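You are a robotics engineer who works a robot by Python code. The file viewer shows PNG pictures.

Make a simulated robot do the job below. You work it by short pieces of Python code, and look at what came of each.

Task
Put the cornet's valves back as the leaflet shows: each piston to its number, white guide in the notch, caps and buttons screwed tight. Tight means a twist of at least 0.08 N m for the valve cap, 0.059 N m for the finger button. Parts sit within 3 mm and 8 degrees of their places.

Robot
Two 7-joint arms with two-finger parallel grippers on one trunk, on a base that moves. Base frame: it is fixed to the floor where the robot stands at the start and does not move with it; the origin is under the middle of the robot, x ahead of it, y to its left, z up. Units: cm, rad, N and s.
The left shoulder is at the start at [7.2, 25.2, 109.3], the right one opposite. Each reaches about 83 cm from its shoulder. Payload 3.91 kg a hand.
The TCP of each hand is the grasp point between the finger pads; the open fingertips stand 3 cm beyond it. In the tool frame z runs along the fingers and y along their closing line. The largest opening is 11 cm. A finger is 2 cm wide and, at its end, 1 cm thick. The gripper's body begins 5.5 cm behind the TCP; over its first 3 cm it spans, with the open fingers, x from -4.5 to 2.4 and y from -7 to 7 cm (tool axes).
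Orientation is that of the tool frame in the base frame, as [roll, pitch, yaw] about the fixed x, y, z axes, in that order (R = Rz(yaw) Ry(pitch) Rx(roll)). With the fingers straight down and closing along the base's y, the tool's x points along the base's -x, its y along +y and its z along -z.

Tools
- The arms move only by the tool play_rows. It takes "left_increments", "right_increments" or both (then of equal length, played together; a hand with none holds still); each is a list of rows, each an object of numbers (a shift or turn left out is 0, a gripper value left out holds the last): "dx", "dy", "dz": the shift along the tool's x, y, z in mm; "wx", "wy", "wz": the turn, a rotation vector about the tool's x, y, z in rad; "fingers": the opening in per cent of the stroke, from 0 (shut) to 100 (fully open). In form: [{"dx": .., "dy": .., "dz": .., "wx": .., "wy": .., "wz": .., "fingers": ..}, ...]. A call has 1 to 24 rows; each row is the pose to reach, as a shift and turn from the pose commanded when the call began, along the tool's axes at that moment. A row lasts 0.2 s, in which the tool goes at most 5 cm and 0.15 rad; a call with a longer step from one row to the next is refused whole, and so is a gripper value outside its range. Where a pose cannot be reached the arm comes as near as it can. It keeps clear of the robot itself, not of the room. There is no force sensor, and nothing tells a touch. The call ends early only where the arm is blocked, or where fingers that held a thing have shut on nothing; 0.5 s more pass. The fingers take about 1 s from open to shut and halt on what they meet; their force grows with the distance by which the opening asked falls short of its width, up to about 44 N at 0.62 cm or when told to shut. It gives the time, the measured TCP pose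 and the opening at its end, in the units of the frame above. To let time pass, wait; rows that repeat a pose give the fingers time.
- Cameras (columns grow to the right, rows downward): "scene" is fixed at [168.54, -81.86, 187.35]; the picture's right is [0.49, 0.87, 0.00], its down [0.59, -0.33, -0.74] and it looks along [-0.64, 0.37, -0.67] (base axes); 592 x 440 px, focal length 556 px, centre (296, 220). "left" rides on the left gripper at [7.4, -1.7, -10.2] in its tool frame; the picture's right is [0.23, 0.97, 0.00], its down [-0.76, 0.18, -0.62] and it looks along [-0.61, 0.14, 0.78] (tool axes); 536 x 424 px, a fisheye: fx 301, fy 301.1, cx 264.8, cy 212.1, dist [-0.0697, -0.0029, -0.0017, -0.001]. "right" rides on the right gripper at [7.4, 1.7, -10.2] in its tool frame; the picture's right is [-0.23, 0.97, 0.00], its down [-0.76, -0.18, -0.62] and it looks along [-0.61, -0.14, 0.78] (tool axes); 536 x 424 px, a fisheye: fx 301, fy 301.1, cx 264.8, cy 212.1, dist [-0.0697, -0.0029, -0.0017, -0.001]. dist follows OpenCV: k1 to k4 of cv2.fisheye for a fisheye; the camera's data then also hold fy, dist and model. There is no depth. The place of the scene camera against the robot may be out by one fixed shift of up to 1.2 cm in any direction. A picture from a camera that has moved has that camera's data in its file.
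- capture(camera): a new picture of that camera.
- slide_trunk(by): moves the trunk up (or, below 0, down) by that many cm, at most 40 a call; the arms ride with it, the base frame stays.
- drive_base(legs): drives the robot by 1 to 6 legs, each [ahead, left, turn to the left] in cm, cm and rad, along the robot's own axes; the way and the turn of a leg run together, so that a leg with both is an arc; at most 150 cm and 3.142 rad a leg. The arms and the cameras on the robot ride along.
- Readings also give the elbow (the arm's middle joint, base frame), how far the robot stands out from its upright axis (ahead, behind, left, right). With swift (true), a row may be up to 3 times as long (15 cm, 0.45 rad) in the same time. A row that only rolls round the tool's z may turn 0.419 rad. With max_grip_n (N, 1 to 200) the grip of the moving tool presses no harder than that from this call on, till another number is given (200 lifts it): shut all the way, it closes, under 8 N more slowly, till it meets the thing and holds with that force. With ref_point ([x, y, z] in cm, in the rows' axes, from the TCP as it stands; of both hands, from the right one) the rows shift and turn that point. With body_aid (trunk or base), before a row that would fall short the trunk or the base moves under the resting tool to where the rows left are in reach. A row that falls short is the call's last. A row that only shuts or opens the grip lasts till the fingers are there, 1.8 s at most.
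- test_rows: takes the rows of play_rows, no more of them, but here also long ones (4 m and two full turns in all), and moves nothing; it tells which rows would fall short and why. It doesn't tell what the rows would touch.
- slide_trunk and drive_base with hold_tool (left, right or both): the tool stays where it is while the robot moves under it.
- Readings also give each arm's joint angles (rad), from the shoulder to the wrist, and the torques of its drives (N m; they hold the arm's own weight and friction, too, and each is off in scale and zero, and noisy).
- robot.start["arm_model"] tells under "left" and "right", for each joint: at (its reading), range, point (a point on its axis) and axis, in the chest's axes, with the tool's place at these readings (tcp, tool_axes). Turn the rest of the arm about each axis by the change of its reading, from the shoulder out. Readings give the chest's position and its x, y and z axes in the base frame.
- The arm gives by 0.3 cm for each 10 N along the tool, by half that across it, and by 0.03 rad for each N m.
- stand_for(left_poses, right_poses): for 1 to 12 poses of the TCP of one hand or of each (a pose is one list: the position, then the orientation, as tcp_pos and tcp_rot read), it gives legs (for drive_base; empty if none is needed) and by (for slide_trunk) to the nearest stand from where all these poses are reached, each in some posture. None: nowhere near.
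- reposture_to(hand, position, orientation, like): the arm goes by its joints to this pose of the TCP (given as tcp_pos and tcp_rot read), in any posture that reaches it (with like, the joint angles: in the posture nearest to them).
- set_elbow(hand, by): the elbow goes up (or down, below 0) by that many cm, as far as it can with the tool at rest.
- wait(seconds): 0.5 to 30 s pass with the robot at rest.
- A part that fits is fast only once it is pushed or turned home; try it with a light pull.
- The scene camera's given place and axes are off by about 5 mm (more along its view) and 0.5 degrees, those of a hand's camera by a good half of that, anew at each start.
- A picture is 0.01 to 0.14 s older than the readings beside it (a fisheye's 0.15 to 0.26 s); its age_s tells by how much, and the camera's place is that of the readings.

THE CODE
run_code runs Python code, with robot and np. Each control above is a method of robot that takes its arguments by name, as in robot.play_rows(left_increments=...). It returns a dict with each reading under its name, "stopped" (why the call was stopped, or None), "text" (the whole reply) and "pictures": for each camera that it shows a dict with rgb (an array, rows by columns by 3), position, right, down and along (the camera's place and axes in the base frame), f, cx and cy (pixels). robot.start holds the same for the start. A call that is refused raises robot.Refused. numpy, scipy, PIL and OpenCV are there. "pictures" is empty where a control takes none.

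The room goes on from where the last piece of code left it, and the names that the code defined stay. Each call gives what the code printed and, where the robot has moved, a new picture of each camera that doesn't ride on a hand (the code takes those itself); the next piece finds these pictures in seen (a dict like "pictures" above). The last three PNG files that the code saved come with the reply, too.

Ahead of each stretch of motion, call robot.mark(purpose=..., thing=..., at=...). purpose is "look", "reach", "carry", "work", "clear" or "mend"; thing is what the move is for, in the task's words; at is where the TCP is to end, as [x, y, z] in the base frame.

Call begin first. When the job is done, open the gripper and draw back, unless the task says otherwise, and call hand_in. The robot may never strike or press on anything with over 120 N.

Request:
begin()

```text
The code runs in /workdir/runs/start0.
clock: 0.0
left_tcp_pos: [43.24, -1.04, 114.85]
left_tcp_rot: [3.141, -0.001, -3.142]
left_finger_gap: 11.02
left_joint angles: [2.506, 0.152, -1.323, 1.506, -1.169, 1.885, -1.672]
left_joint torques: [15.01, 1.95, 7.18, -2.03, 0.04, -0.18, -0.23]
left_elbow: [37.45, 27.55, 123.23]
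right_tcp_pos: [28.68, -32.41, 120.34]
right_tcp_rot: [3.141, 0.0, -3.141]
right_finger_gap: 11.0
right_joint angles: [0.59, 2.112, 0.73, 2.086, -0.672, 1.857, -2.292]
right_joint torques: [7.47, 12.84, 4.41, -2.57, 0.03, 0.09, -0.02]
right_elbow: [8.28, -52.93, 128.22]
trunk travel left (down, up): [-35.7, 15.7]
robot x, y, heading: [0.34, 0.07, -0.0]
stands out: [48.1, 30.4, 34.0, 60.7]
chest position: [5.64, 0.07, 110.19]
chest axes: [[0.8637, 0.0, -0.5041], [0.0, 1.0, 0.0], [0.5041, 0.0, 0.8637]]
at 0 s; pictures: scene
```

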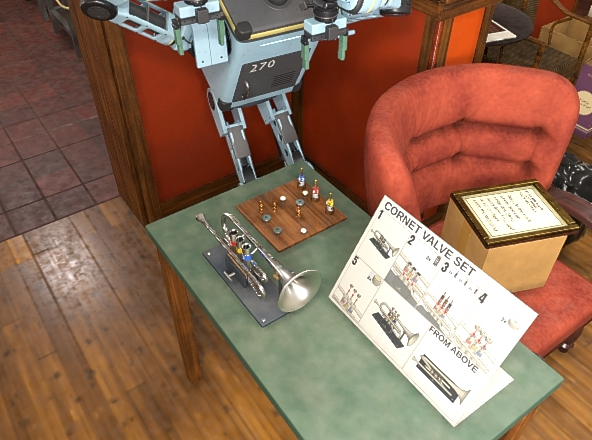

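```python
from PIL import Image
import cv2, json
print({k:(v if k not in('pictures',) else None) for k,v in robot.start.items()})
def save(p,name,scale=1,crop=None):
    im=Image.fromarray(p['rgb'] if isinstance(p,dict) else p)
    if crop: im=im.crop(crop)
    if scale!=1: im=im.resize((int(im.width*scale),int(im.height*scale)),Image.LANCZOS)
    im.save(name)
P={}
for c in ['scene','left','right']:
    r=robot.capture(camera=c); P[c]=r['pictures'][c]
    print(c,{k:v for k,v in P[c].items() if k!='rgb'})
save(P['scene'],'s.png',4,(170,150,400,340))
save(P['left'],'l.png',2);save(P['right'],'r.png',2)
```

```text
{'stopped': None, 'text': 'clock: 0.0\nleft_tcp_pos: [43.24, -1.04, 114.85]\nleft_tcp_rot: [3.141, -0.001, -3.142]\nleft_finger_gap: 11.02\nleft_joint angles: [2.506, 0.152, -1.323, 1.506, -1.169, 1.885, -1.672]\nleft_joint torques: [15.01, 1.95, 7.18, -2.03, 0.04, -0.18, -0.23]\nleft_elbow: [37.45, 27.55, 123.23]\nright_tcp_pos: [28.68, -32.41, 120.34]\nright_tcp_rot: [3.141, 0.0, -3.141]\nright_finger_gap: 11.0\nright_joint angles: [0.59, 2.112, 0.73, 2.086, -0.672, 1.857, -2.292]\nright_joint torques: [7.47, 12.84, 4.41, -2.57, 0.03, 0.09, -0.02]\nright_elbow: [8.28, -52.93, 128.22]\ntrunk travel left (down, up): [-35.7, 15.7]\nrobot x, y, heading: [0.34, 0.07, -0.0]\nstands out: [48.1, 30.4, 34.0, 60.7]\nchest position: [5.64, 0.07, 110.19]\nchest axes: [[0.8637, 0.0, -0.5041], [0.0, 1.0, 0.0], [0.5041, 0.0, 0.8637]]', 'clock': 0.0, 'left_tcp_pos': [43.24, -1.04, 114.85], 'left_tcp_rot': [3.141, -0.001, -3.142], 'left_finger_gap': 11.02, 'left_joint angles': [2.506, 0.152, -1.323, 1.506, -1.169, 1.885, -1.672], 'left_joint torques': [15.01, 1.95, 7.18, -2.03, 0.04, -0.18, -0.23], 'left_elbow': [37.45, 27.55, 123.23], 'right_tcp_pos': [28.68, -32.41, 120.34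], 'right_tcp_rot': [3.141, 0.0, -3.141], 'right_finger_gap': 11.0, 'right_joint angles': [0.59, 2.112, 0.73, 2.086, -0.672, 1.857, -2.292], 'right_joint torques': [7.47, 12.84, 4.41, -2.57, 0.03, 0.09, -0.02], 'right_elbow': [8.28, -52.93, 128.22], 'trunk travel left (down, up)': [-35.7, 15.7], 'robot x, y, heading': [0.34, 0.07, -0.0], 'stands out': [48.1, 30.4, 34.0, 60.7], 'chest position': [5.64, 0.07, 110.19], 'chest axes': [[0.8637, 0.0, -0.5041], [0.0, 1.0, 0.0], [0.5041, 0.0, 0.8637]], 'pictures': None, 'arm_model': {'left': {'at': [2.50542, 0.15272, -1.32209, 1.50674, -1.1692, 1.88461, -1.67203], 'range': [[-1.15192, 2.96706], [-0.40143, 2.56563], [-2.56563, 2.56563], [0.03491, 2.51327], [-2.86234, 2.86234], [-2.00713, 2.00713], [-3.00197, 3.00197]], 'point': [[2.0, 18.2, 0.0], [2.0, 25.2, 0.0], [7.86, 26.72, 7.94], [21.21, 27.39, 27.25], [22.27, 18.73, 32.68], [20.76, -1.04, 39.27], [23.53, -1.04, 34.51]], 'axis': [[0.0, -1.0, 0.0], [-0.8044, 0.0, 0.5941], [-0.5871, -0.1521, -0.7951], [0.8019, -0.2432, -0.5457], [0.0726, 0.9463, -0.3152], [0.8593, 0.1011, 0.5014], [-0.504, 0.0001, 0.8637]], 'slides': [False, False, False, False, False, False, False], 'tcp': [30.34, -1.04, 22.86], 'tool_axes': [[-0.8637, 0.0, -0.504], [0.0001, 1.0, -0.0001], [0.504, -0.0001, -0.8637]]}, 'right': {'at': [0.58957, 2.11167, 0.72885, 2.08549, -0.67248, 1.85738, -2.29109], 'range': [[-1.15192, 2.96706], [-0.40143, 2.56563], [-2.56563, 2.56563], [0.03491, 2.51327], [-2.86234, 2.86234], [-2.00713, 2.00713], [-3.00197, 3.00197]], 'point': [[2.0, -18.2, 0.0], [2.0, -25.2, 0.0], [-0.86, -33.76, 4.27], [-6.62, -52.7, 16.91], [-2.95, -47.35, 24.88], [5.5, -32.3, 36.65], [8.27, -32.3, 31.9]], 'axis': [[0.0, -1.0, 0.0], [-0.8312, 0.0, -0.556], [-0.2863, -0.8573, 0.428], [-0.9091, 0.384, 0.1612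], [0.4042, 0.7205, 0.5635], [-0.6488, 0.6601, -0.3786], [0.5042, 0.0002, -0.8636]], 'slides': [False, False, False, False, False, False, False], 'tcp': [15.08, -32.3, 20.24], 'tool_axes': [[-0.8636, 0.0006, -0.5042], [0.0004, 1.0, 0.0004], [0.5042, 0.0002, -0.8636]]}}}
scene {'position': array([168.54, -81.86, 187.35]), 'right': array([0.4949, 0.869 , 0.    ]), 'down': array([ 0.5863, -0.3339, -0.7381]), 'along': array([-0.6414,  0.3653, -0.6747]), 'f': 556.0, 'cx': 296.0, 'cy': 220.0, 'age_s': 0.098}
left {'position': array([ 35.86,  -2.72, 124.92]), 'right': array([-0.2258,  0.9742,  0.0011]), 'down': array([0.7623, 0.1759, 0.6228]), 'along': array([ 0.6066,  0.1415, -0.7823]), 'f': 301.0, 'cx': 264.8, 'cy': 212.1, 'fy': 301.1, 'dist': array([-0.0697, -0.0029, -0.0017, -0.001 ]), 'model': 'fisheye', 'age_s': 0.204}
right {'position': array([ 21.28, -30.62, 130.52]), 'right': array([2.268e-01, 9.739e-01, 3.000e-04]), 'down': array([ 0.7613, -0.1774,  0.6236]), 'along': array([ 0.6074, -0.1412, -0.7817]), 'f': 301.0, 'cx': 264.8, 'cy': 212.1, 'fy': 301.1, 'dist': array([-0.0697, -0.0029, -0.0017, -0.001 ]), 'model': 'fisheye', 'age_s': 0.183}
at 0 s; pictures: s.png, l.png, r.png
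```

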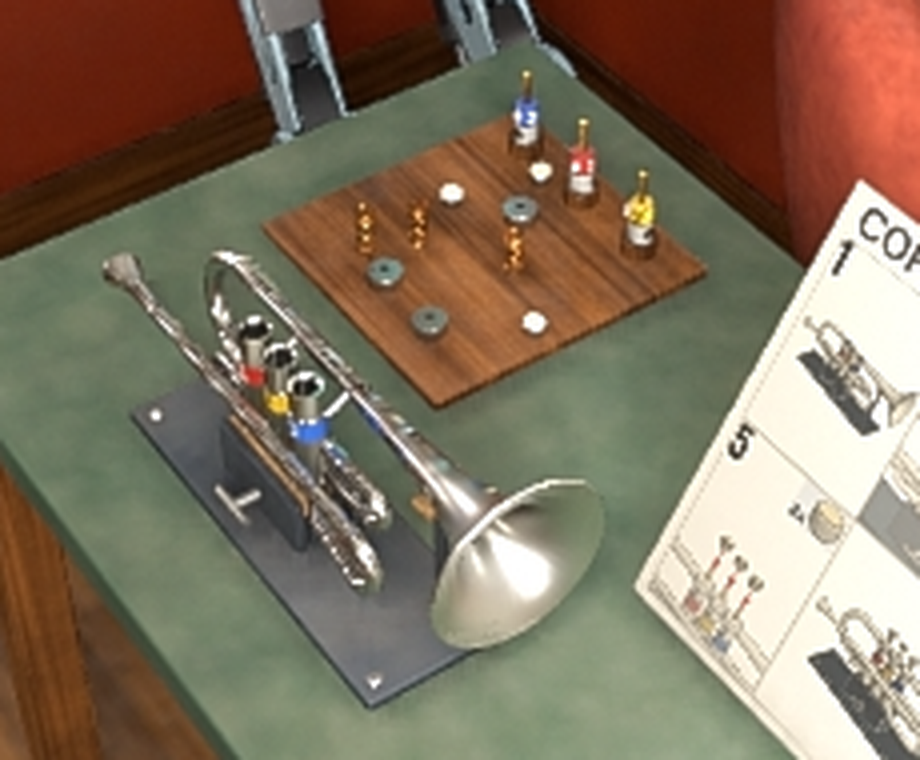

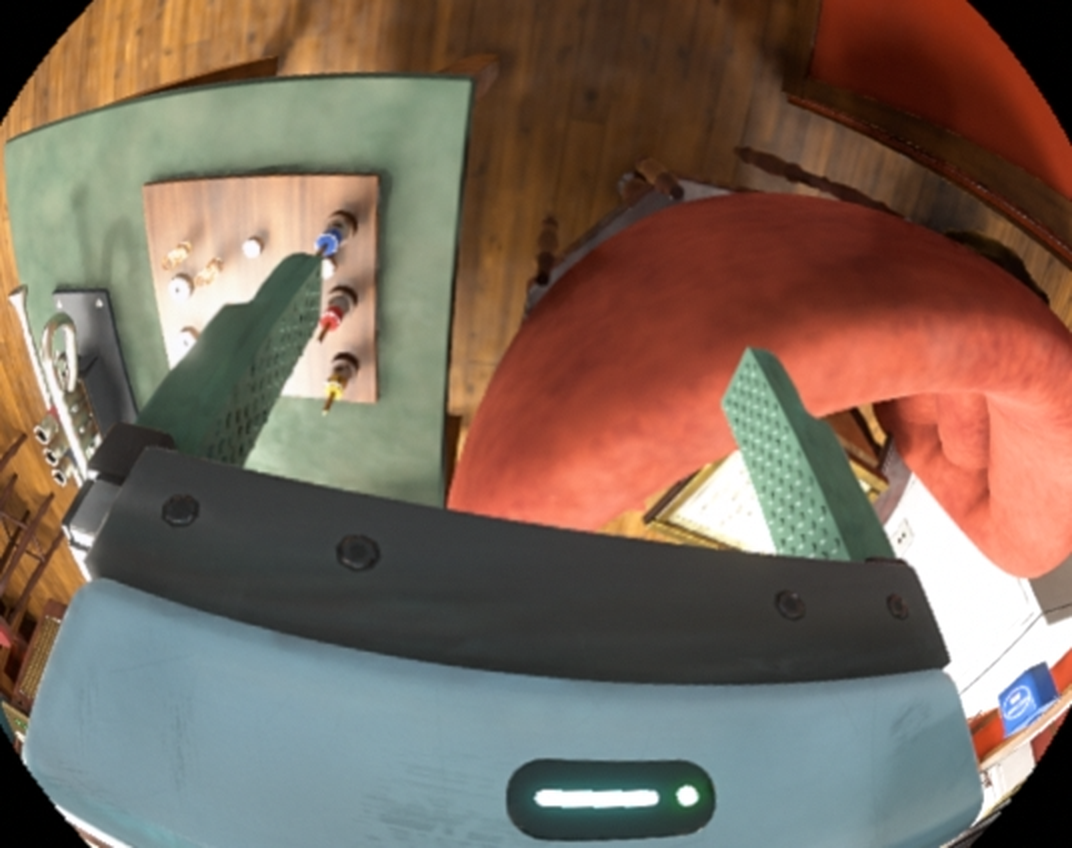

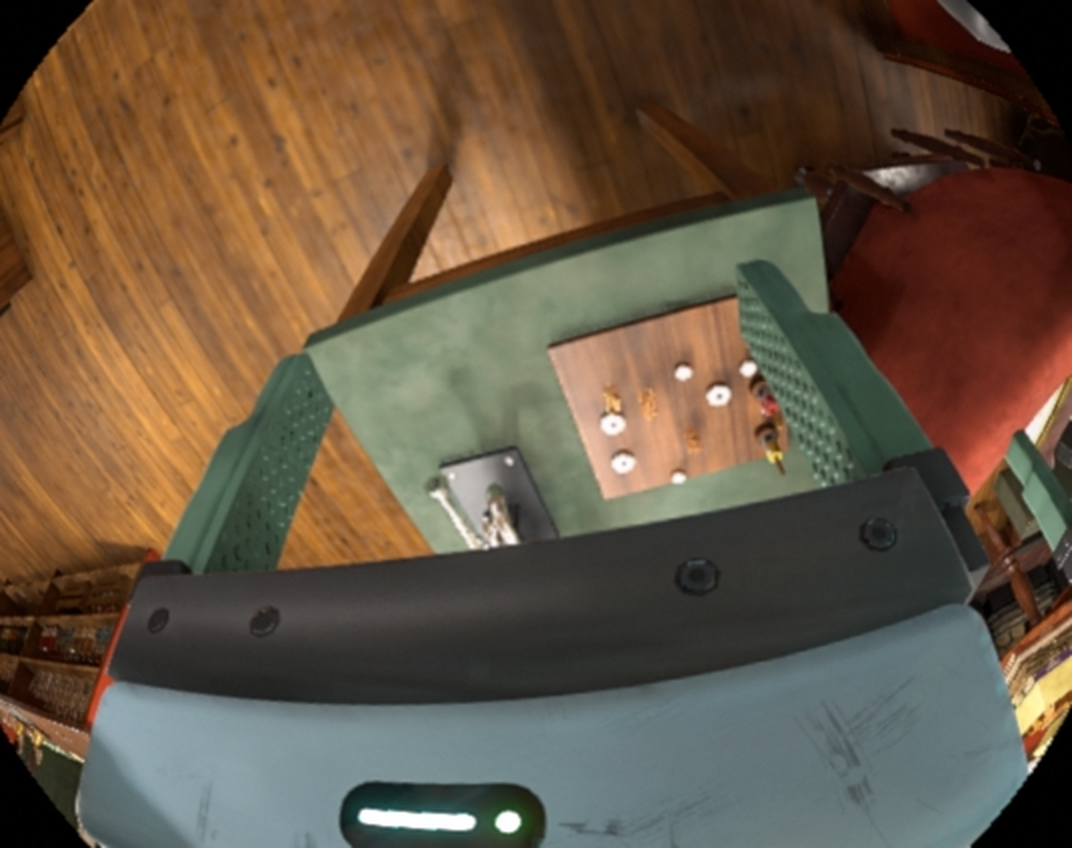

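```python
def avg(cam,n=8):
    ims=[];p=None
    for i in range(n):
        p=robot.capture(camera=cam)['pictures'][cam]; ims.append(p['rgb'].astype(float))
    q=dict(p); q['rgb']=np.clip(np.mean(ims,0),0,255).astype(np.uint8); q['sd']=np.std(ims,0).mean(); return q
S0=avg('scene',6); print(S0['sd'])
src=np.float32([[386,195],[537,311],[453,429],[329,296]])
W,H=1400,1000
M=cv2.getPerspectiveTransform(src,np.float32([[0,0],[W,0],[W,H],[0,H]]))
Image.fromarray(cv2.warpPerspective(S0['rgb'],M,(W,H),flags=cv2.INTER_LANCZOS4)).save('leaf.png')
save(S0,'s.png',2)
```

```text
0.6610742751824987
at 0 s; pictures: leaf.png, s.png
```

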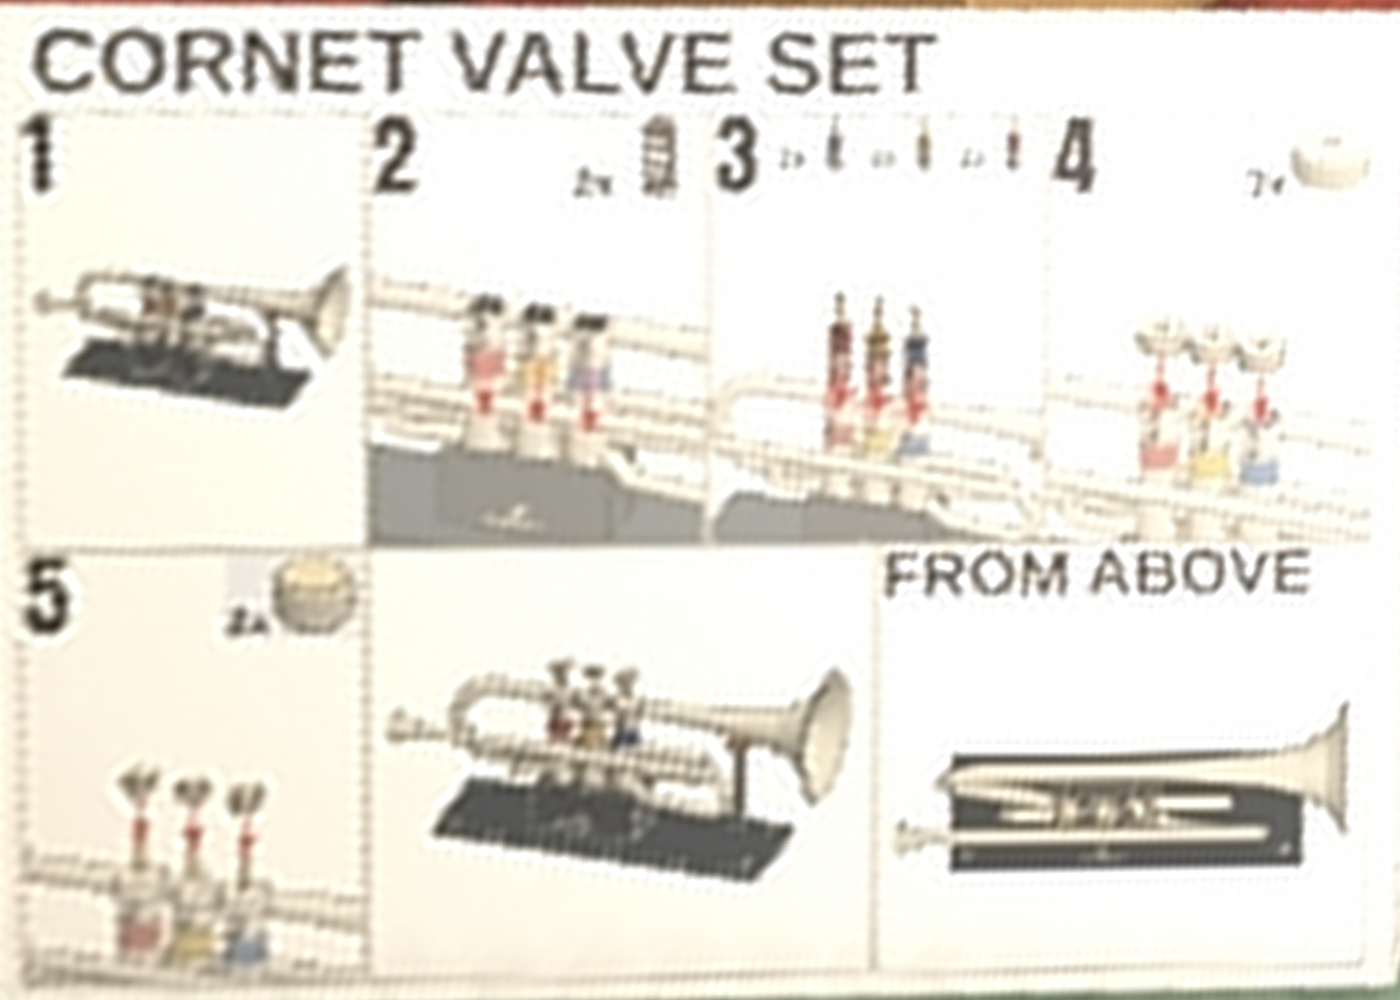

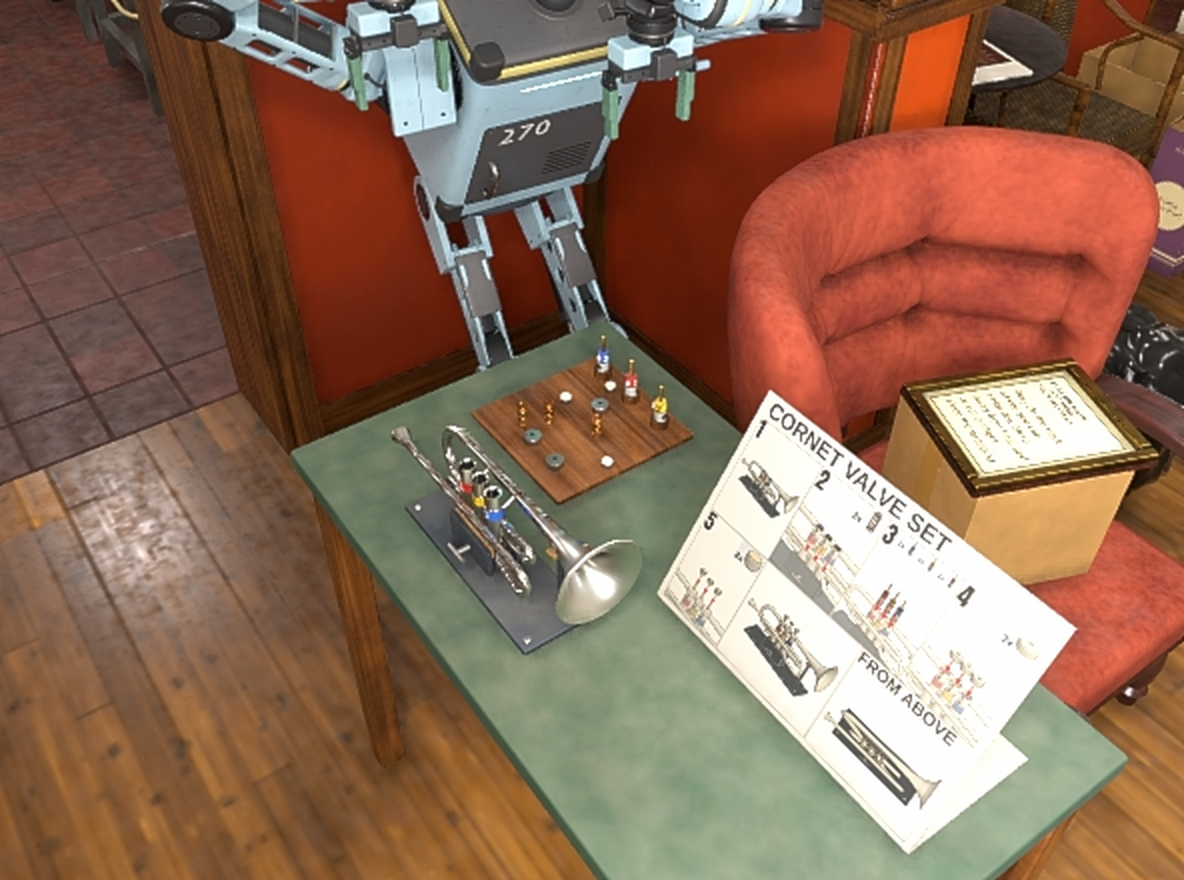

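```python
from scipy.spatial.transform import Rotation as Rot
from scipy.optimize import least_squares
np.set_printoptions(precision=3,suppress=True,linewidth=160)
def camR(p):
    A=np.array([p['right'],p['down'],p['along']],float).T
    U,_,Vt=np.linalg.svd(A); return U@Vt
def ray_cam(p,uv):
    u,v=uv
    if p.get('model')=='fisheye':
        x=(u-p['cx'])/p['f']; y=(v-p['cy'])/p['fy']; td=np.hypot(x,y); k=p['dist']; t=td
        for i in range(30):
            t-= (t*(1+k[0]*t**2+k[1]*t**4+k[2]*t**6+k[3]*t**8)-td)/(1+3*k[0]*t**2+5*k[1]*t**4+7*k[2]*t**6+9*k[3]*t**8)
        s=np.sin(t)/max(td,1e-12); return np.array([x*s,y*s,np.cos(t)])
    d=np.array([(u-p['cx'])/p['f'],(v-p['cy'])/p['f'],1.]); return d/np.linalg.norm(d)
def ray(p,uv): return np.array(p['position'],float), camR(p)@ray_cam(p,uv)
def proj(p,X):
    X=np.atleast_2d(np.array(X,float)); c=(X-p['position'])@camR(p)
    if p.get('model')=='fisheye':
        r=np.hypot(c[:,0],c[:,1]); t=np.arctan2(r,c[:,2]); k=p['dist']
        td=t*(1+k[0]*t**2+k[1]*t**4+k[2]*t**6+k[3]*t**8); s=td/np.maximum(r,1e-12)
        o=np.c_[p['cx']+p['f']*c[:,0]*s,p['cy']+p['fy']*c[:,1]*s]
    else: o=np.c_[p['cx']+p['f']*c[:,0]/c[:,2],p['cy']+p['f']*c[:,1]/c[:,2]]
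    return o if len(o)>1 else o[0]
def tri(obs):
    A=np.zeros((3,3));b=np.zeros(3)
    rs=[ray(p,uv) for p,uv in obs]
    for o,d in rs:
        Q=np.eye(3)-np.outer(d,d);A+=Q;b+=Q@o
    X=np.linalg.solve(A,b)
    return X,[round(float(np.linalg.norm(np.cross(X-o,d))),2) for o,d in rs]
def onz(p,uv,z):
    o,d=ray(p,uv); return o+d*(z-o[2])/d[2]
L0=avg('left',4);R0=avg('right',4)
def zoom(p,name,box,s=6,marks=None,grid=10):
    im=Image.fromarray(p['rgb']).crop(box); im=im.resize((im.width*s,im.height*s),Image.BICUBIC); a=np.array(im)
    if grid:
        for u in range((box[0]//grid+1)*grid,box[2],grid):
            x=int((u-box[0]+.5)*s); cv2.line(a,(x,0),(x,8),(0,255,255),1)
            if u%(2*grid)==0: cv2.putText(a,str(u),(x-12,20),0,.4,(0,255,255),1)
        for v in range((box[1]//grid+1)*grid,box[3],grid):
            y=int((v-box[1]+.5)*s); cv2.line(a,(0,y),(8,y),(0,255,255),1)
            if v%(2*grid)==0: cv2.putText(a,str(v),(10,y+4),0,.4,(0,255,255),1)
    if marks is not None:
        for m in np.atleast_2d(marks):
            cv2.circle(a,(int(round((m[0]-box[0]+.5)*s)),int(round((m[1]-box[1]+.5)*s))),1,(0,255,0),-1)
    Image.fromarray(a).save(name)
zoom(S0,'s.png',(185,155,355,295),7)
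zoom(L0,'l.png',(0,70,200,250),6)
zoom(R0,'r.png',(200,130,410,290),6)
```

```text
at 0 s; pictures: s.png, l.png, r.png
```

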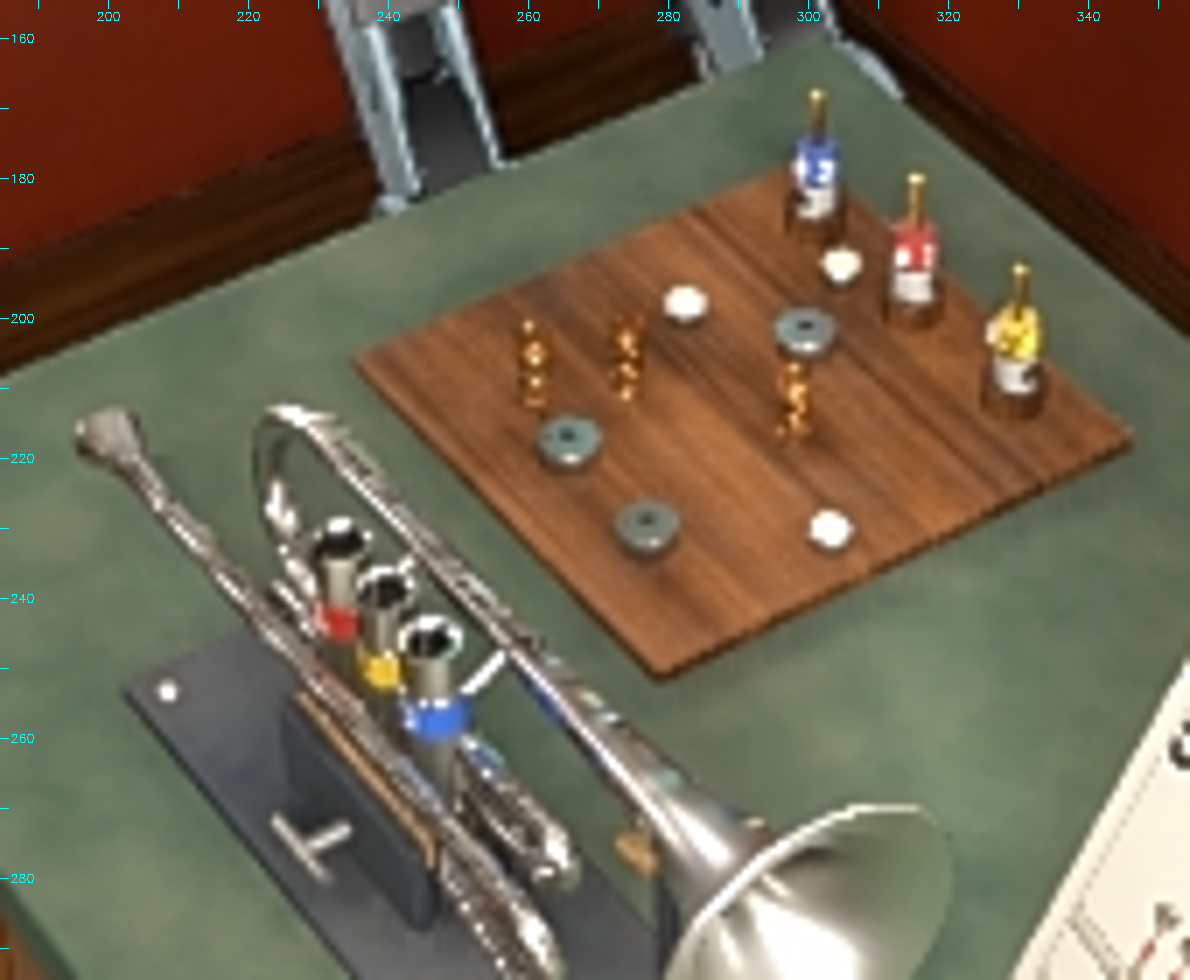

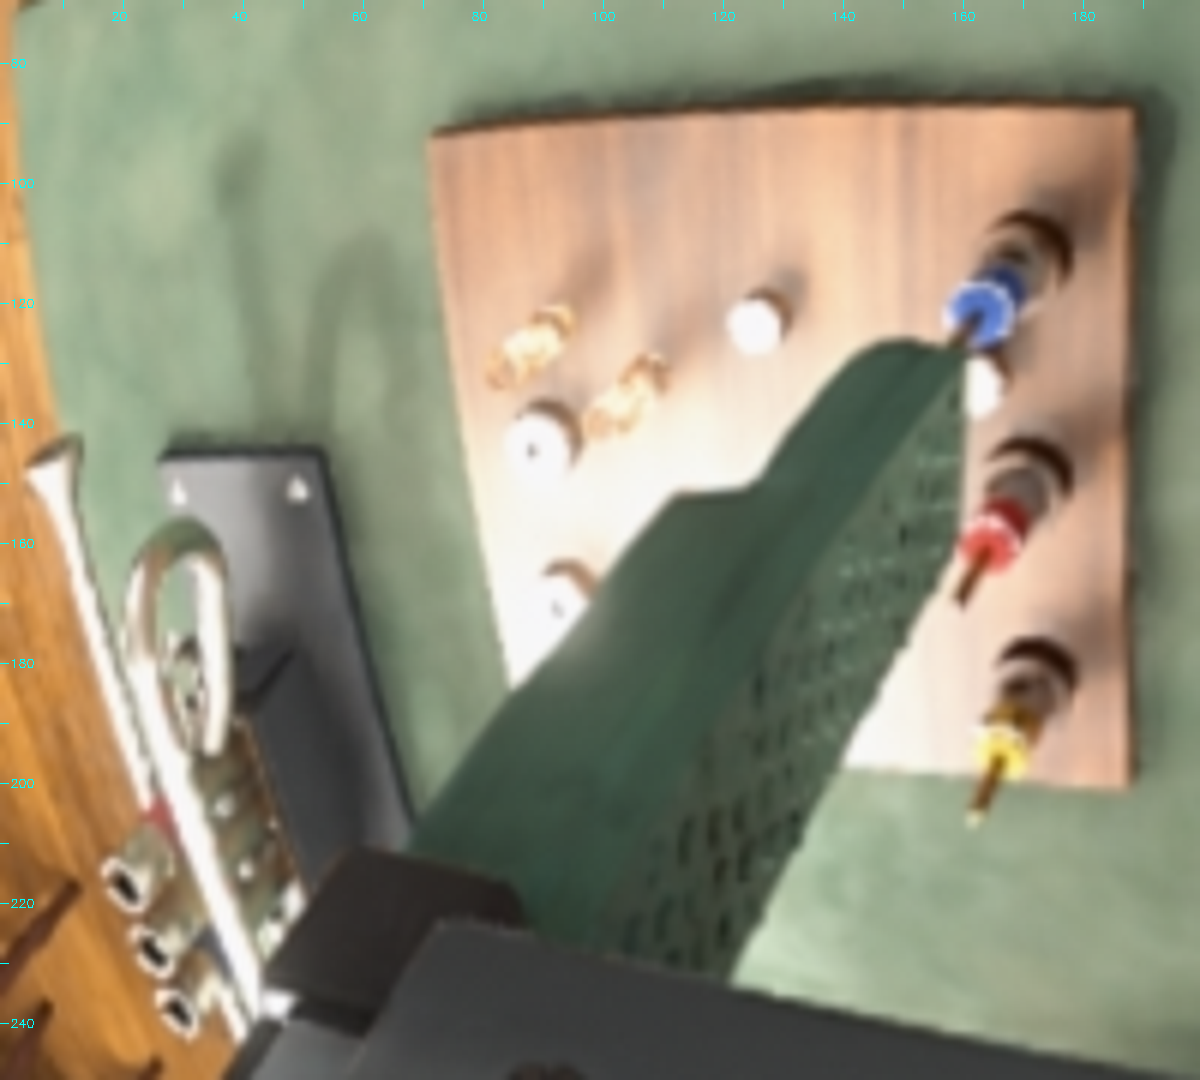

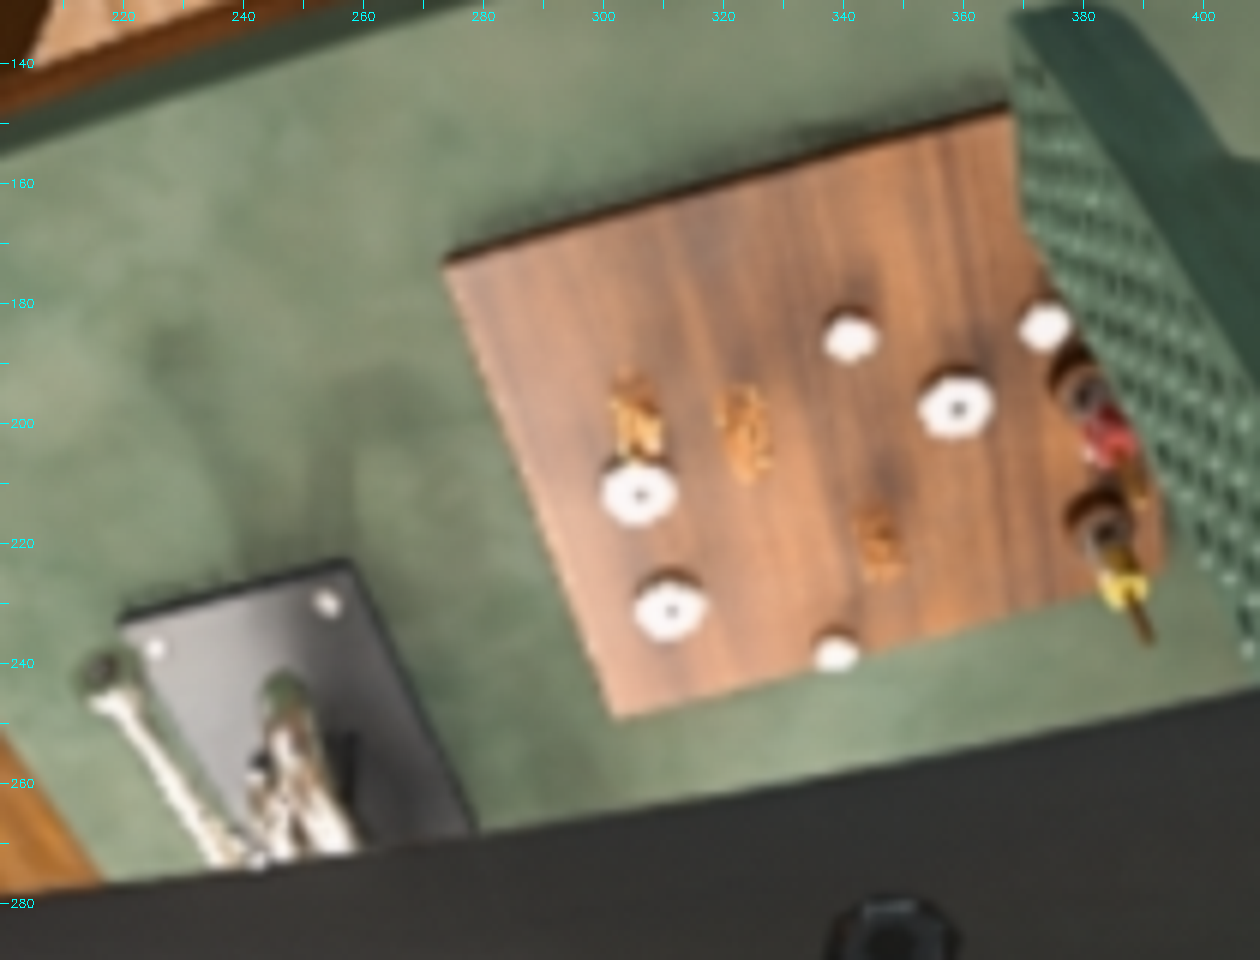

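```python
def zp(box,s): return lambda x,y:(box[0]+x/s-.5,box[1]+y/s-.5)
s_=zp((185,155),7);l_=zp((0,70),6);r_=zp((200,130),6)
F0={
'trayA':[s_(355,358),l_(428,138),r_(443,268)],
'trayB':[s_(662,674),None,r_(615,718)],
'trayC':[s_(1133,437),l_(1130,788),None],
'cap1':[s_(569,436),l_(533,450),r_(640,495)],
'cap2':[s_(647,521),l_(558,608),r_(672,611)],
'cap3':[s_(805,327),None,r_(958,409)],
'btn1':[s_(685,301),l_(754,327),r_(850,340)],
'btn2':[s_(841,263),None,r_(1046,328)],
'btn3':[s_(830,527),None,r_(836,655)],
'ytip':[s_(1020,268),l_(974,820),r_(1148,640)],
'rtip':[s_(916,178),l_(960,602),None],
'screw':[s_(167,691),l_(179,491),r_(155,648)],
'screw2':[None,l_(298,488),r_(327,603)],
'c1':[s_(341,539),l_(124,884),None],
'c2':[s_(385,588),l_(153,950),None],
'c3':[s_(430,638),l_(177,1011),None],
'sp1b':[s_(535,402),l_(556,320),r_(630,385)],
'sp1t':[s_(531,328),l_(505,373),r_(642,452)],
'sp2b':[s_(626,395),l_(650,370),r_(738,400)],
'sp2t':[s_(627,325),l_(605,418),r_(750,467)],
'sp3b':[s_(793,435),None,r_(876,522)],
'sp3t':[s_(795,365),None,r_(886,580)],
}
for k,v in F0.items():
    X,e=tri([(p,uv) for p,uv in zip([S0,L0,R0],v) if uv is not None]); s=''
    if v[1] and v[2]: s=tri([(L0,v[1]),(R0,v[2])])
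    print(k,X,e,s)
```

```text
trayA [ 51.927 -35.79   79.352] [0.37, 0.53, 0.24] (array([ 52.562, -36.091,  78.212]), [0.14, 0.14])
trayB [ 74.385 -33.582  79.381] [0.05, 0.05] 
trayC [71.845 -9.761 79.186] [0.19, 0.19] 
cap1 [ 61.908 -30.814  80.63 ] [0.26, 0.41, 0.22] (array([ 62.593, -30.991,  79.737]), [0.13, 0.13])
cap2 [ 67.824 -30.385  80.523] [0.25, 0.42, 0.24] (array([ 68.648, -30.574,  79.588]), [0.14, 0.14])
cap3 [ 60.639 -19.23   80.811] [0.01, 0.01] 
btn1 [ 56.84  -22.644  80.684] [0.28, 0.48, 0.31] (array([ 57.58 , -22.72 ,  79.547]), [0.16, 0.16])
btn2 [ 57.795 -15.829  80.86 ] [0.03, 0.03] 
btn3 [ 71.686 -24.469  80.739] [0.04, 0.04] 
ytip [ 67.981 -13.251  86.756] [0.19, 0.37, 0.25] (array([ 68.891, -13.155,  85.839]), [0.02, 0.02])
rtip [ 60.828 -13.706  86.789] [0.28, 0.28] 
screw [ 66.158 -50.381  79.365] [0.39, 0.58, 0.27] (array([ 67.134, -51.004,  78.192]), [0.21, 0.21])
screw2 [ 66.274 -43.649  78.251] [0.2, 0.2] (array([ 66.274, -43.649,  78.251]), [0.2, 0.2])
c1 [ 73.932 -45.562  91.749] [0.37, 0.37] 
c2 [ 76.934 -45.222  91.703] [0.4, 0.4] 
c3 [ 79.894 -44.987  91.726] [0.32, 0.32] 
sp1b [ 57.994 -30.46   79.316] [0.25, 0.4, 0.24] (array([ 58.556, -30.613,  78.478]), [0.17, 0.17])
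sp1t [ 57.956 -30.347  83.192] [0.36, 0.6, 0.36] (array([ 58.848, -30.61 ,  81.944]), [0.22, 0.22])
sp2b [ 59.426 -26.856  79.301] [0.28, 0.37, 0.22] (array([ 59.885, -26.876,  78.68 ]), [0.19, 0.19])
sp2t [ 59.399 -26.783  82.977] [0.24, 0.56, 0.47] (array([ 60.161, -26.966,  81.927]), [0.37, 0.37])
sp3b [ 65.657 -22.566  80.177] [0.11, 0.11] 
sp3t [ 65.463 -22.65   83.722] [0.17, 0.17]
at 0 s; pictures: none, as the robot has not moved
```

```python
for n,uv in dict(a=(146,227),b=(303,160),c=(564,380),d=(300,439)).items(): print(n,onz(S0,uv,78.5))
print('R',onz(R0,(153,175),77.7),onz(R0,(408,99),77.7),'L',onz(L0,(236,39),77.7),onz(L0,(3,72),77.7))
print('leg feet R',onz(R0,(222,84),0),onz(R0,(323,55),0),'S',onz(S0,(195,381),0))
print('leaflet bottom',onz(S0,(329,297),78.5),onz(S0,(453,427),78.5),onz(S0,(513,380),78.5))
dn=[np.pi,0,np.pi]
poses=[[80.5,-45,95]+dn,[80.5,-45,105]+dn,[68,-13.3,84]+dn,[54,-14,84]+dn,[58,-30,82]+dn]
print(robot.stand_for(right_poses=poses)['text'])
print(robot.stand_for(left_poses=poses)['text'])
```

```text
a [ 46.398 -61.706  78.5  ]
b [40.78  -6.448 78.5  ]
c [139.812   2.566  78.5  ]
d [122.664 -54.799  78.5  ]
R [ 46.801 -61.437  77.7  ] [41.032 -6.315 77.7  ] L [40.563 -6.089 77.7  ] [ 46.523 -60.557  77.7  ]
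leg feet R [ 47.936 -56.2     0.   ] [ 43.949 -10.07    0.   ] S [ 50.13  -58.507   0.   ]
leaflet bottom [ 94.17  -29.935  78.5  ] [136.055 -26.105  78.5  ] [134.242  -7.214  78.5  ]
legs: [[15.0, -30.0, 0.0], [0.0, 0.0, 0.524]]
by: 0.0
legs: [[15.0, -52.5, 0.0], [0.0, 0.0, -0.524]]
by: 0.0
at 0 s; pictures: scene
```

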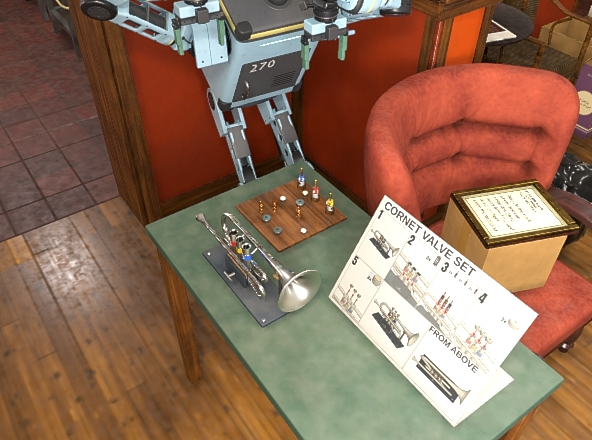

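```python
AM=robot.start['arm_model']
def fk(h,q,full=False):
    m=AM[h]; R=np.eye(3); t=np.zeros(3); pts=[]
    for i in range(7):
        a=np.array(m['axis'][i]);a/=np.linalg.norm(a);p=np.array(m['point'][i])
        pts.append(R@p+t)
        Ri=Rot.from_rotvec(a*(q[i]-m['at'][i])).as_matrix(); ti=p-Ri@p
        t=R@ti+t; R=R@Ri
    T=np.array(m['tool_axes']).T
    return (R@np.array(m['tcp'])+t,R@T,pts) if full else (R@np.array(m['tcp'])+t,R@T)
def Rz(a): return Rot.from_euler('z',a).as_matrix()
D0=np.diag([-1.,1,-1])
def Rdown(deg): return Rz(np.radians(deg))@D0
Cax=np.array(robot.start['chest axes']).T; Cp=np.array(robot.start['chest position'])
p,R=fk('right',AM['right']['at']); print(Cp+Cax@p,Cax@R)
def ik(h,pos,R,base,q0,elb=None,dz=0):
    B=Rz(base[2]); C=B@Cax; c=np.array([base[0],base[1],dz])+B@(Cp-[.34,.07,0])
    rg=np.array(AM[h]['range'])
    def f(q):
        p,Rr,pts=fk(h,q,True)
        e=[*(c+C@p-pos),*(20*Rot.from_matrix(C@Rr@R.T).as_rotvec()),*(0.02*(q-q0))]
        if elb: e.append(0.05*((c+C@pts[3])[2]-elb))
        return e
    s=least_squares(f,np.clip(q0,rg[:,0]+.01,rg[:,1]-.01),bounds=(rg[:,0],rg[:,1]))
    return s.x,np.linalg.norm(s.fun[:6]),c+C@fk(h,s.x,True)[2][3]
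q0=np.array(AM['right']['at'])
for base in [(15,-30,.524),(16,-27,.5)]:
  print(base)
  for pos in [[80.5,-45,94],[74,-45.5,104],[68,-13.3,85],[54,-14,85],[58,-30,82],[58,-30,100]]:
    print(pos,*ik('right',np.array(pos),Rdown(5),base,q0,elb=122))
```

```text
[ 28.868 -32.23  120.069] [[-1.     0.001  0.   ]
 [ 0.001  1.     0.   ]
 [-0.     0.    -1.   ]]
(15, -30, 0.524)
[80.5, -45, 94] [-0.137  2.12   0.428  1.687 -1.162  1.235 -2.366] 1.8961797972259816e-05 [ 59.289 -65.539 122.   ]
[74, -45.5, 104] [ 0.147  1.987  0.535  1.878 -1.168  1.565 -2.213] 1.3167172914737527e-05 [ 55.471 -70.164 122.002]
[68, -13.3, 85] [-1.138  2.566  1.549  1.686 -1.666  1.431 -1.591] 2.2070095817383804 [ 66.963 -47.104 106.304]
[54, -14, 85] [-1.152  2.566  1.525  2.086 -1.714  1.408 -1.188] 3.452557566327888 [ 66.919 -47.132 105.822]
[58, -30, 82] [-0.477  2.51   0.59   2.307 -1.616  0.823 -1.24 ] 9.510232868199513e-05 [ 64.365 -51.71  121.996]
[58, -30, 100] [-0.385  2.226  1.18   2.291 -1.181  1.436 -1.435] 4.5305127948760196e-05 [ 62.056 -60.446 122.013]
(16, -27, 0.5)
[80.5, -45, 94] [-0.074  2.091  0.368  1.717 -1.173  1.236 -2.402] 1.8704612250612248e-05 [ 58.557 -64.755 121.999]
[74, -45.5, 104] [ 0.263  1.969  0.42   1.903 -1.166  1.565 -2.262] 1.1400096856921354e-05 [ 54.278 -69.221 122.   ]
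[68, -13.3, 85] [-1.119  2.566  1.52   1.726 -1.652  1.458 -1.573] 0.9369893734400363 [ 67.575 -45.329 106.78 ]
[54, -14, 85] [-1.152  2.566  1.518  2.144 -1.717  1.444 -1.155] 2.4258651915658165 [ 67.491 -45.375 105.801]
[58, -30, 82] [-0.453  2.461  0.551  2.373 -1.676  0.829 -1.232] 0.00010085672889581787 [ 64.538 -51.66  121.995]
[58, -30, 100] [-0.327  2.169  1.14   2.356 -1.17   1.435 -1.459] 4.794830943336486e-05 [ 61.327 -60.534 122.013]
at 0 s; pictures: none, as the robot has not moved
```

```python
q0=np.array(AM['left']['at'])
for base in [(19,-54,-.2),(19,-50,-.2),(19,-48,-.3),(20,-55,0)]:
  print(base)
  for pos in [[80.5,-45,94],[80.5,-45,104],[74,-45.5,104],[68,-13.3,85],[54,-14,85],[54,-14,100],[58,-30,82],[58,-30,100]]:
    q,e,el=ik('left',np.array(pos),Rdown(5),base,q0,elb=pos[2]+24);print(pos,q,round(e,2),el)
print(ik('left',np.array([80.5,-45,94]),Rdown(35),base,q0,elb=118))
print(onz(S0,(313,168),25),onz(S0,(313,168),15),onz(S0,(145,228),0))
```

```text
(19, -54, -0.2)
[80.5, -45, 94] [ 2.444  0.566 -1.999  1.458 -1.251  1.377 -2.057] 0.0 [ 61.651 -21.063 117.991]
[80.5, -45, 104] [ 2.807  0.409 -2.357  1.367 -0.832  1.343 -2.249] 0.0 [ 57.844 -24.623 127.977]
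[74, -45.5, 104] [ 2.842  0.541 -2.217  1.662 -0.957  1.352 -2.012] 0.0 [ 56.568 -20.512 127.985]
[68, -13.3, 85] [ 2.358  1.547 -1.993  1.935 -1.624  1.416 -2.463] 0.0 [ 41.131   1.105 108.894]
[54, -14, 85] [ 2.062  1.932 -1.743  2.397 -1.715  1.421 -2.379] 0.0 [ 28.466   2.625 108.999]
[54, -14, 100] [ 1.266  2.193 -0.679  2.356 -1.141  1.367 -2.527] 0.0 [ 26.401  -1.079 123.977]
[58, -30, 82] [ 1.789  1.341 -1.56   2.42  -1.838  1.433 -1.757] 0.0 [ 46.998  -1.595 106.009]
[58, -30, 100] [ 2.967  1.29  -2.133  2.401 -1.217  1.601 -1.803] 0.02 [ 45.692  -1.794 117.051]
(19, -50, -0.2)
[80.5, -45, 94] [ 2.426  0.464 -1.985  1.391 -1.231  1.375 -2.022] 0.0 [ 62.507 -20.414 117.991]
[80.5, -45, 104] [ 2.782  0.309 -2.347  1.298 -0.785  1.34  -2.225] 0.0 [ 58.393 -24.029 127.974]
[74, -45.5, 104] [ 2.802  0.444 -2.174  1.596 -0.937  1.35  -1.971] 0.0 [ 57.639 -19.798 127.985]
[68, -13.3, 85] [ 2.204  1.482 -1.844  1.996 -1.632  1.414 -2.337] 0.0 [ 43.178   4.373 108.987]
[54, -14, 85] [ 2.045  1.836 -1.739  2.47  -1.735  1.423 -2.209] 0.0 [ 31.648   6.705 108.998]
[54, -14, 100] [ 1.176  2.138 -0.527  2.426 -1.129  1.366 -2.366] 0.0 [ 28.838   3.19  123.977]
[58, -30, 82] [ 1.907  1.196 -1.682  2.413 -1.836  1.433 -1.615] 0.0 [ 51.153  -0.319 106.002]
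[58, -30, 100] [ 2.967  1.124 -2.157  2.395 -1.177  1.475 -1.71 ] 0.01 [ 48.415  -0.727 120.795]
(19, -48, -0.3)
[80.5, -45, 94] [ 2.446  0.581 -1.994  1.49  -1.259  1.378 -1.938] 0.0 [ 64.622 -18.999 117.992]
[80.5, -45, 104] [ 2.812  0.429 -2.34   1.4   -0.851  1.344 -2.125] 0.0 [ 60.496 -22.016 127.979]
[74, -45.5, 104] [ 2.839  0.538 -2.202  1.676 -0.96   1.352 -1.889] 0.0 [ 59.761 -18.566 127.986]
[68, -13.3, 85] [ 1.936  1.627 -1.581  2.088 -1.649  1.416 -2.288] 0.0 [ 44.077   5.576 108.969]
[54, -14, 85] [ 2.061  1.971 -1.77   2.513 -1.728  1.427 -2.204] 0.74 [ 32.727   7.407 108.973]
[54, -14, 100] [ 1.352  2.245 -0.691  2.501 -1.11   1.365 -2.346] 0.0 [ 29.189   3.692 123.978]
[58, -30, 82] [ 1.858  1.283 -1.654  2.484 -1.863  1.435 -1.53 ] 0.0 [ 53.705   0.155 106.004]
[58, -30, 100] [ 2.967  1.229 -2.112  2.465 -1.18   1.549 -1.599] 0.02 [ 51.682   0.183 118.544]
(20, -55, 0)
[80.5, -45, 94] [ 2.408  0.265 -1.989  1.233 -1.171  1.37  -2.19 ] 0.0 [ 58.683 -23.731 117.989]
[80.5, -45, 104] [ 2.763  0.088 -2.416  1.131 -0.618  1.33  -2.439] 0.0 [ 54.65  -28.857 127.958]
[74, -45.5, 104] [ 2.762  0.288 -2.143  1.476 -0.89   1.347 -2.134] 0.0 [ 53.734 -22.748 127.983]
[68, -13.3, 85] [ 2.126  1.232 -1.76   1.803 -1.6    1.41  -2.482] 0.0 [ 40.886   0.602 108.998]
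[54, -14, 85] [ 1.793  1.599 -1.456  2.301 -1.693  1.423 -2.343] 0.0 [ 29.071   3.548 108.893]
[54, -14, 100] [ 2.967  1.56  -2.093  2.261 -1.339  1.831 -2.325] 0.04 [ 30.076   3.448 110.468]
[58, -30, 82] [ 1.949  1.062 -1.694  2.288 -1.795  1.429 -1.807] 0.0 [ 45.571  -2.188 106.001]
[58, -30, 100] [ 2.958  0.958 -2.213  2.272 -1.15   1.368 -1.939] 0.0 [ 42.181  -3.962 123.987]
(array([ 2.408,  0.265, -1.99 ,  1.232, -1.171,  1.37 , -1.667]), np.float64(2.1742636640836518e-05), array([ 58.684, -23.738, 117.991]))
[-14.026  31.547  25.   ] [-25.271  38.532  15.   ] [-41.235 -47.83    0.   ]
at 0 s; pictures: none, as the robot has not moved
```

```python
robot.mark(purpose='reach',thing='spring',at=[61.5,-57,115])
r=robot.drive_base(legs=[[21.0,-50.0,-0.12]]); print(r['text'])
ST=r
def snap(cam='left',n=3):
    global ST
    ims=[]
    for i in range(n):
        r=robot.capture(camera=cam); p=r['pictures'][cam]; ims.append(p['rgb'].astype(float))
    q=dict(p); q['rgb']=np.clip(np.mean(ims[1:] if n>2 else ims,0)+.5,0,255).astype(np.uint8); q['r']={k:v for k,v in r.items() if k!='pictures'}
    return q
L1=snap(); print(L1['r'])
save(L1,'l.png',2)
```

```text
clock: 5.2
left_tcp_pos: [60.91, -56.63, 114.76]
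left_tcp_rot: [-3.14, -0.001, 3.028]
left_finger_gap: 11.02
left_joint angles: [2.506, 0.154, -1.321, 1.506, -1.169, 1.885, -1.672]
left_joint torques: [15.24, 2.14, 7.1, -1.75, 0.02, -0.16, -0.23]
left_elbow: [58.57, -27.64, 123.02]
right_tcp_pos: [42.85, -85.99, 120.16]
right_tcp_rot: [-3.141, 0.0, 3.025]
right_finger_gap: 11.0
right_joint angles: [0.59, 2.112, 0.73, 2.086, -0.672, 1.857, -2.292]
right_joint torques: [7.42, 12.95, 4.46, -2.63, 0.04, 0.09, -0.04]
right_elbow: [19.92, -103.73, 128.53]
trunk travel left (down, up): [-35.7, 15.7]
robot x, y, heading: [18.08, -50.78, -0.113]
stands out: [48.1, 30.5, 34.0, 60.7]
chest position: [23.51, -51.31, 110.19]
chest axes: [[0.8579, -0.0997, -0.504], [0.1156, 0.9933, 0.0003], [0.5006, -0.0585, 0.8637]]
{'stopped': None, 'text': 'taken', 'taken': ''}
at 5 s; pictures: scene, l.png
```

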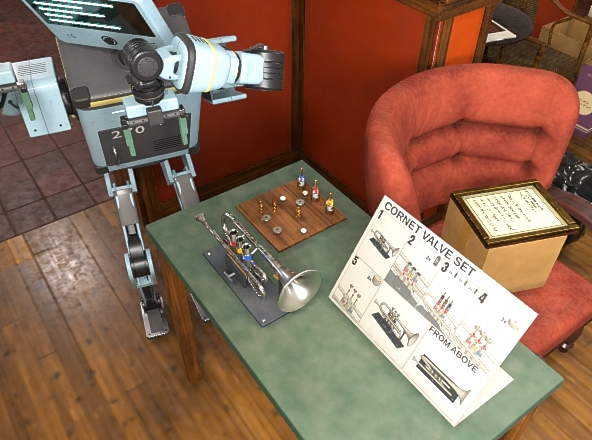

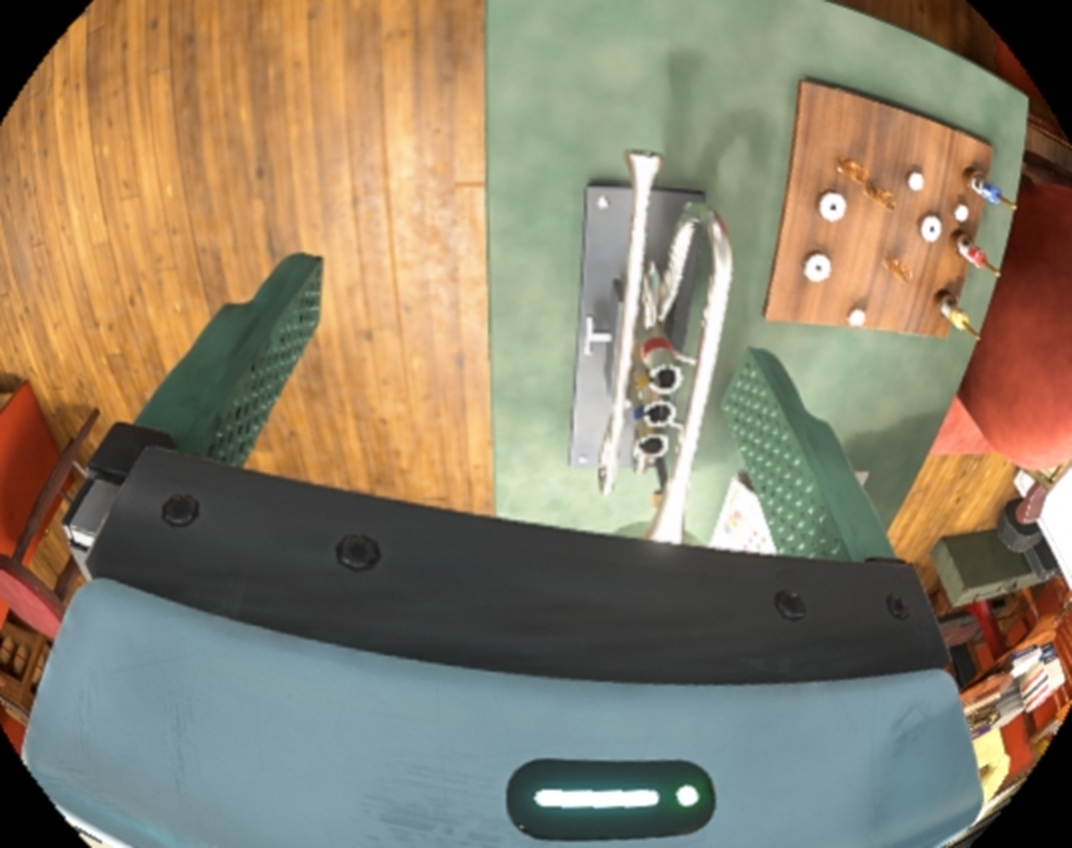

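```python
zoom(L1,'l.png',(295,150,375,245),12)
zoom(L1,'l2.png',(380,50,520,180),8)
print({k:v for k,v in L1.items() if k!='rgb'})
```

```text
{'position': array([ 53.33, -57.5 , 124.89]), 'right': array([-0.114,  0.994,  0.002]), 'down': array([0.778, 0.088, 0.622]), 'along': array([ 0.618,  0.072, -0.783]), 'f': 301.0, 'cx': 264.8, 'cy': 212.1, 'fy': 301.1, 'dist': array([-0.07 , -0.003, -0.002, -0.001]), 'model': 'fisheye', 'age_s': 0.217, 'r': {'stopped': None, 'text': 'taken', 'taken': ''}}
at 5 s; pictures: l.png, l2.png
```

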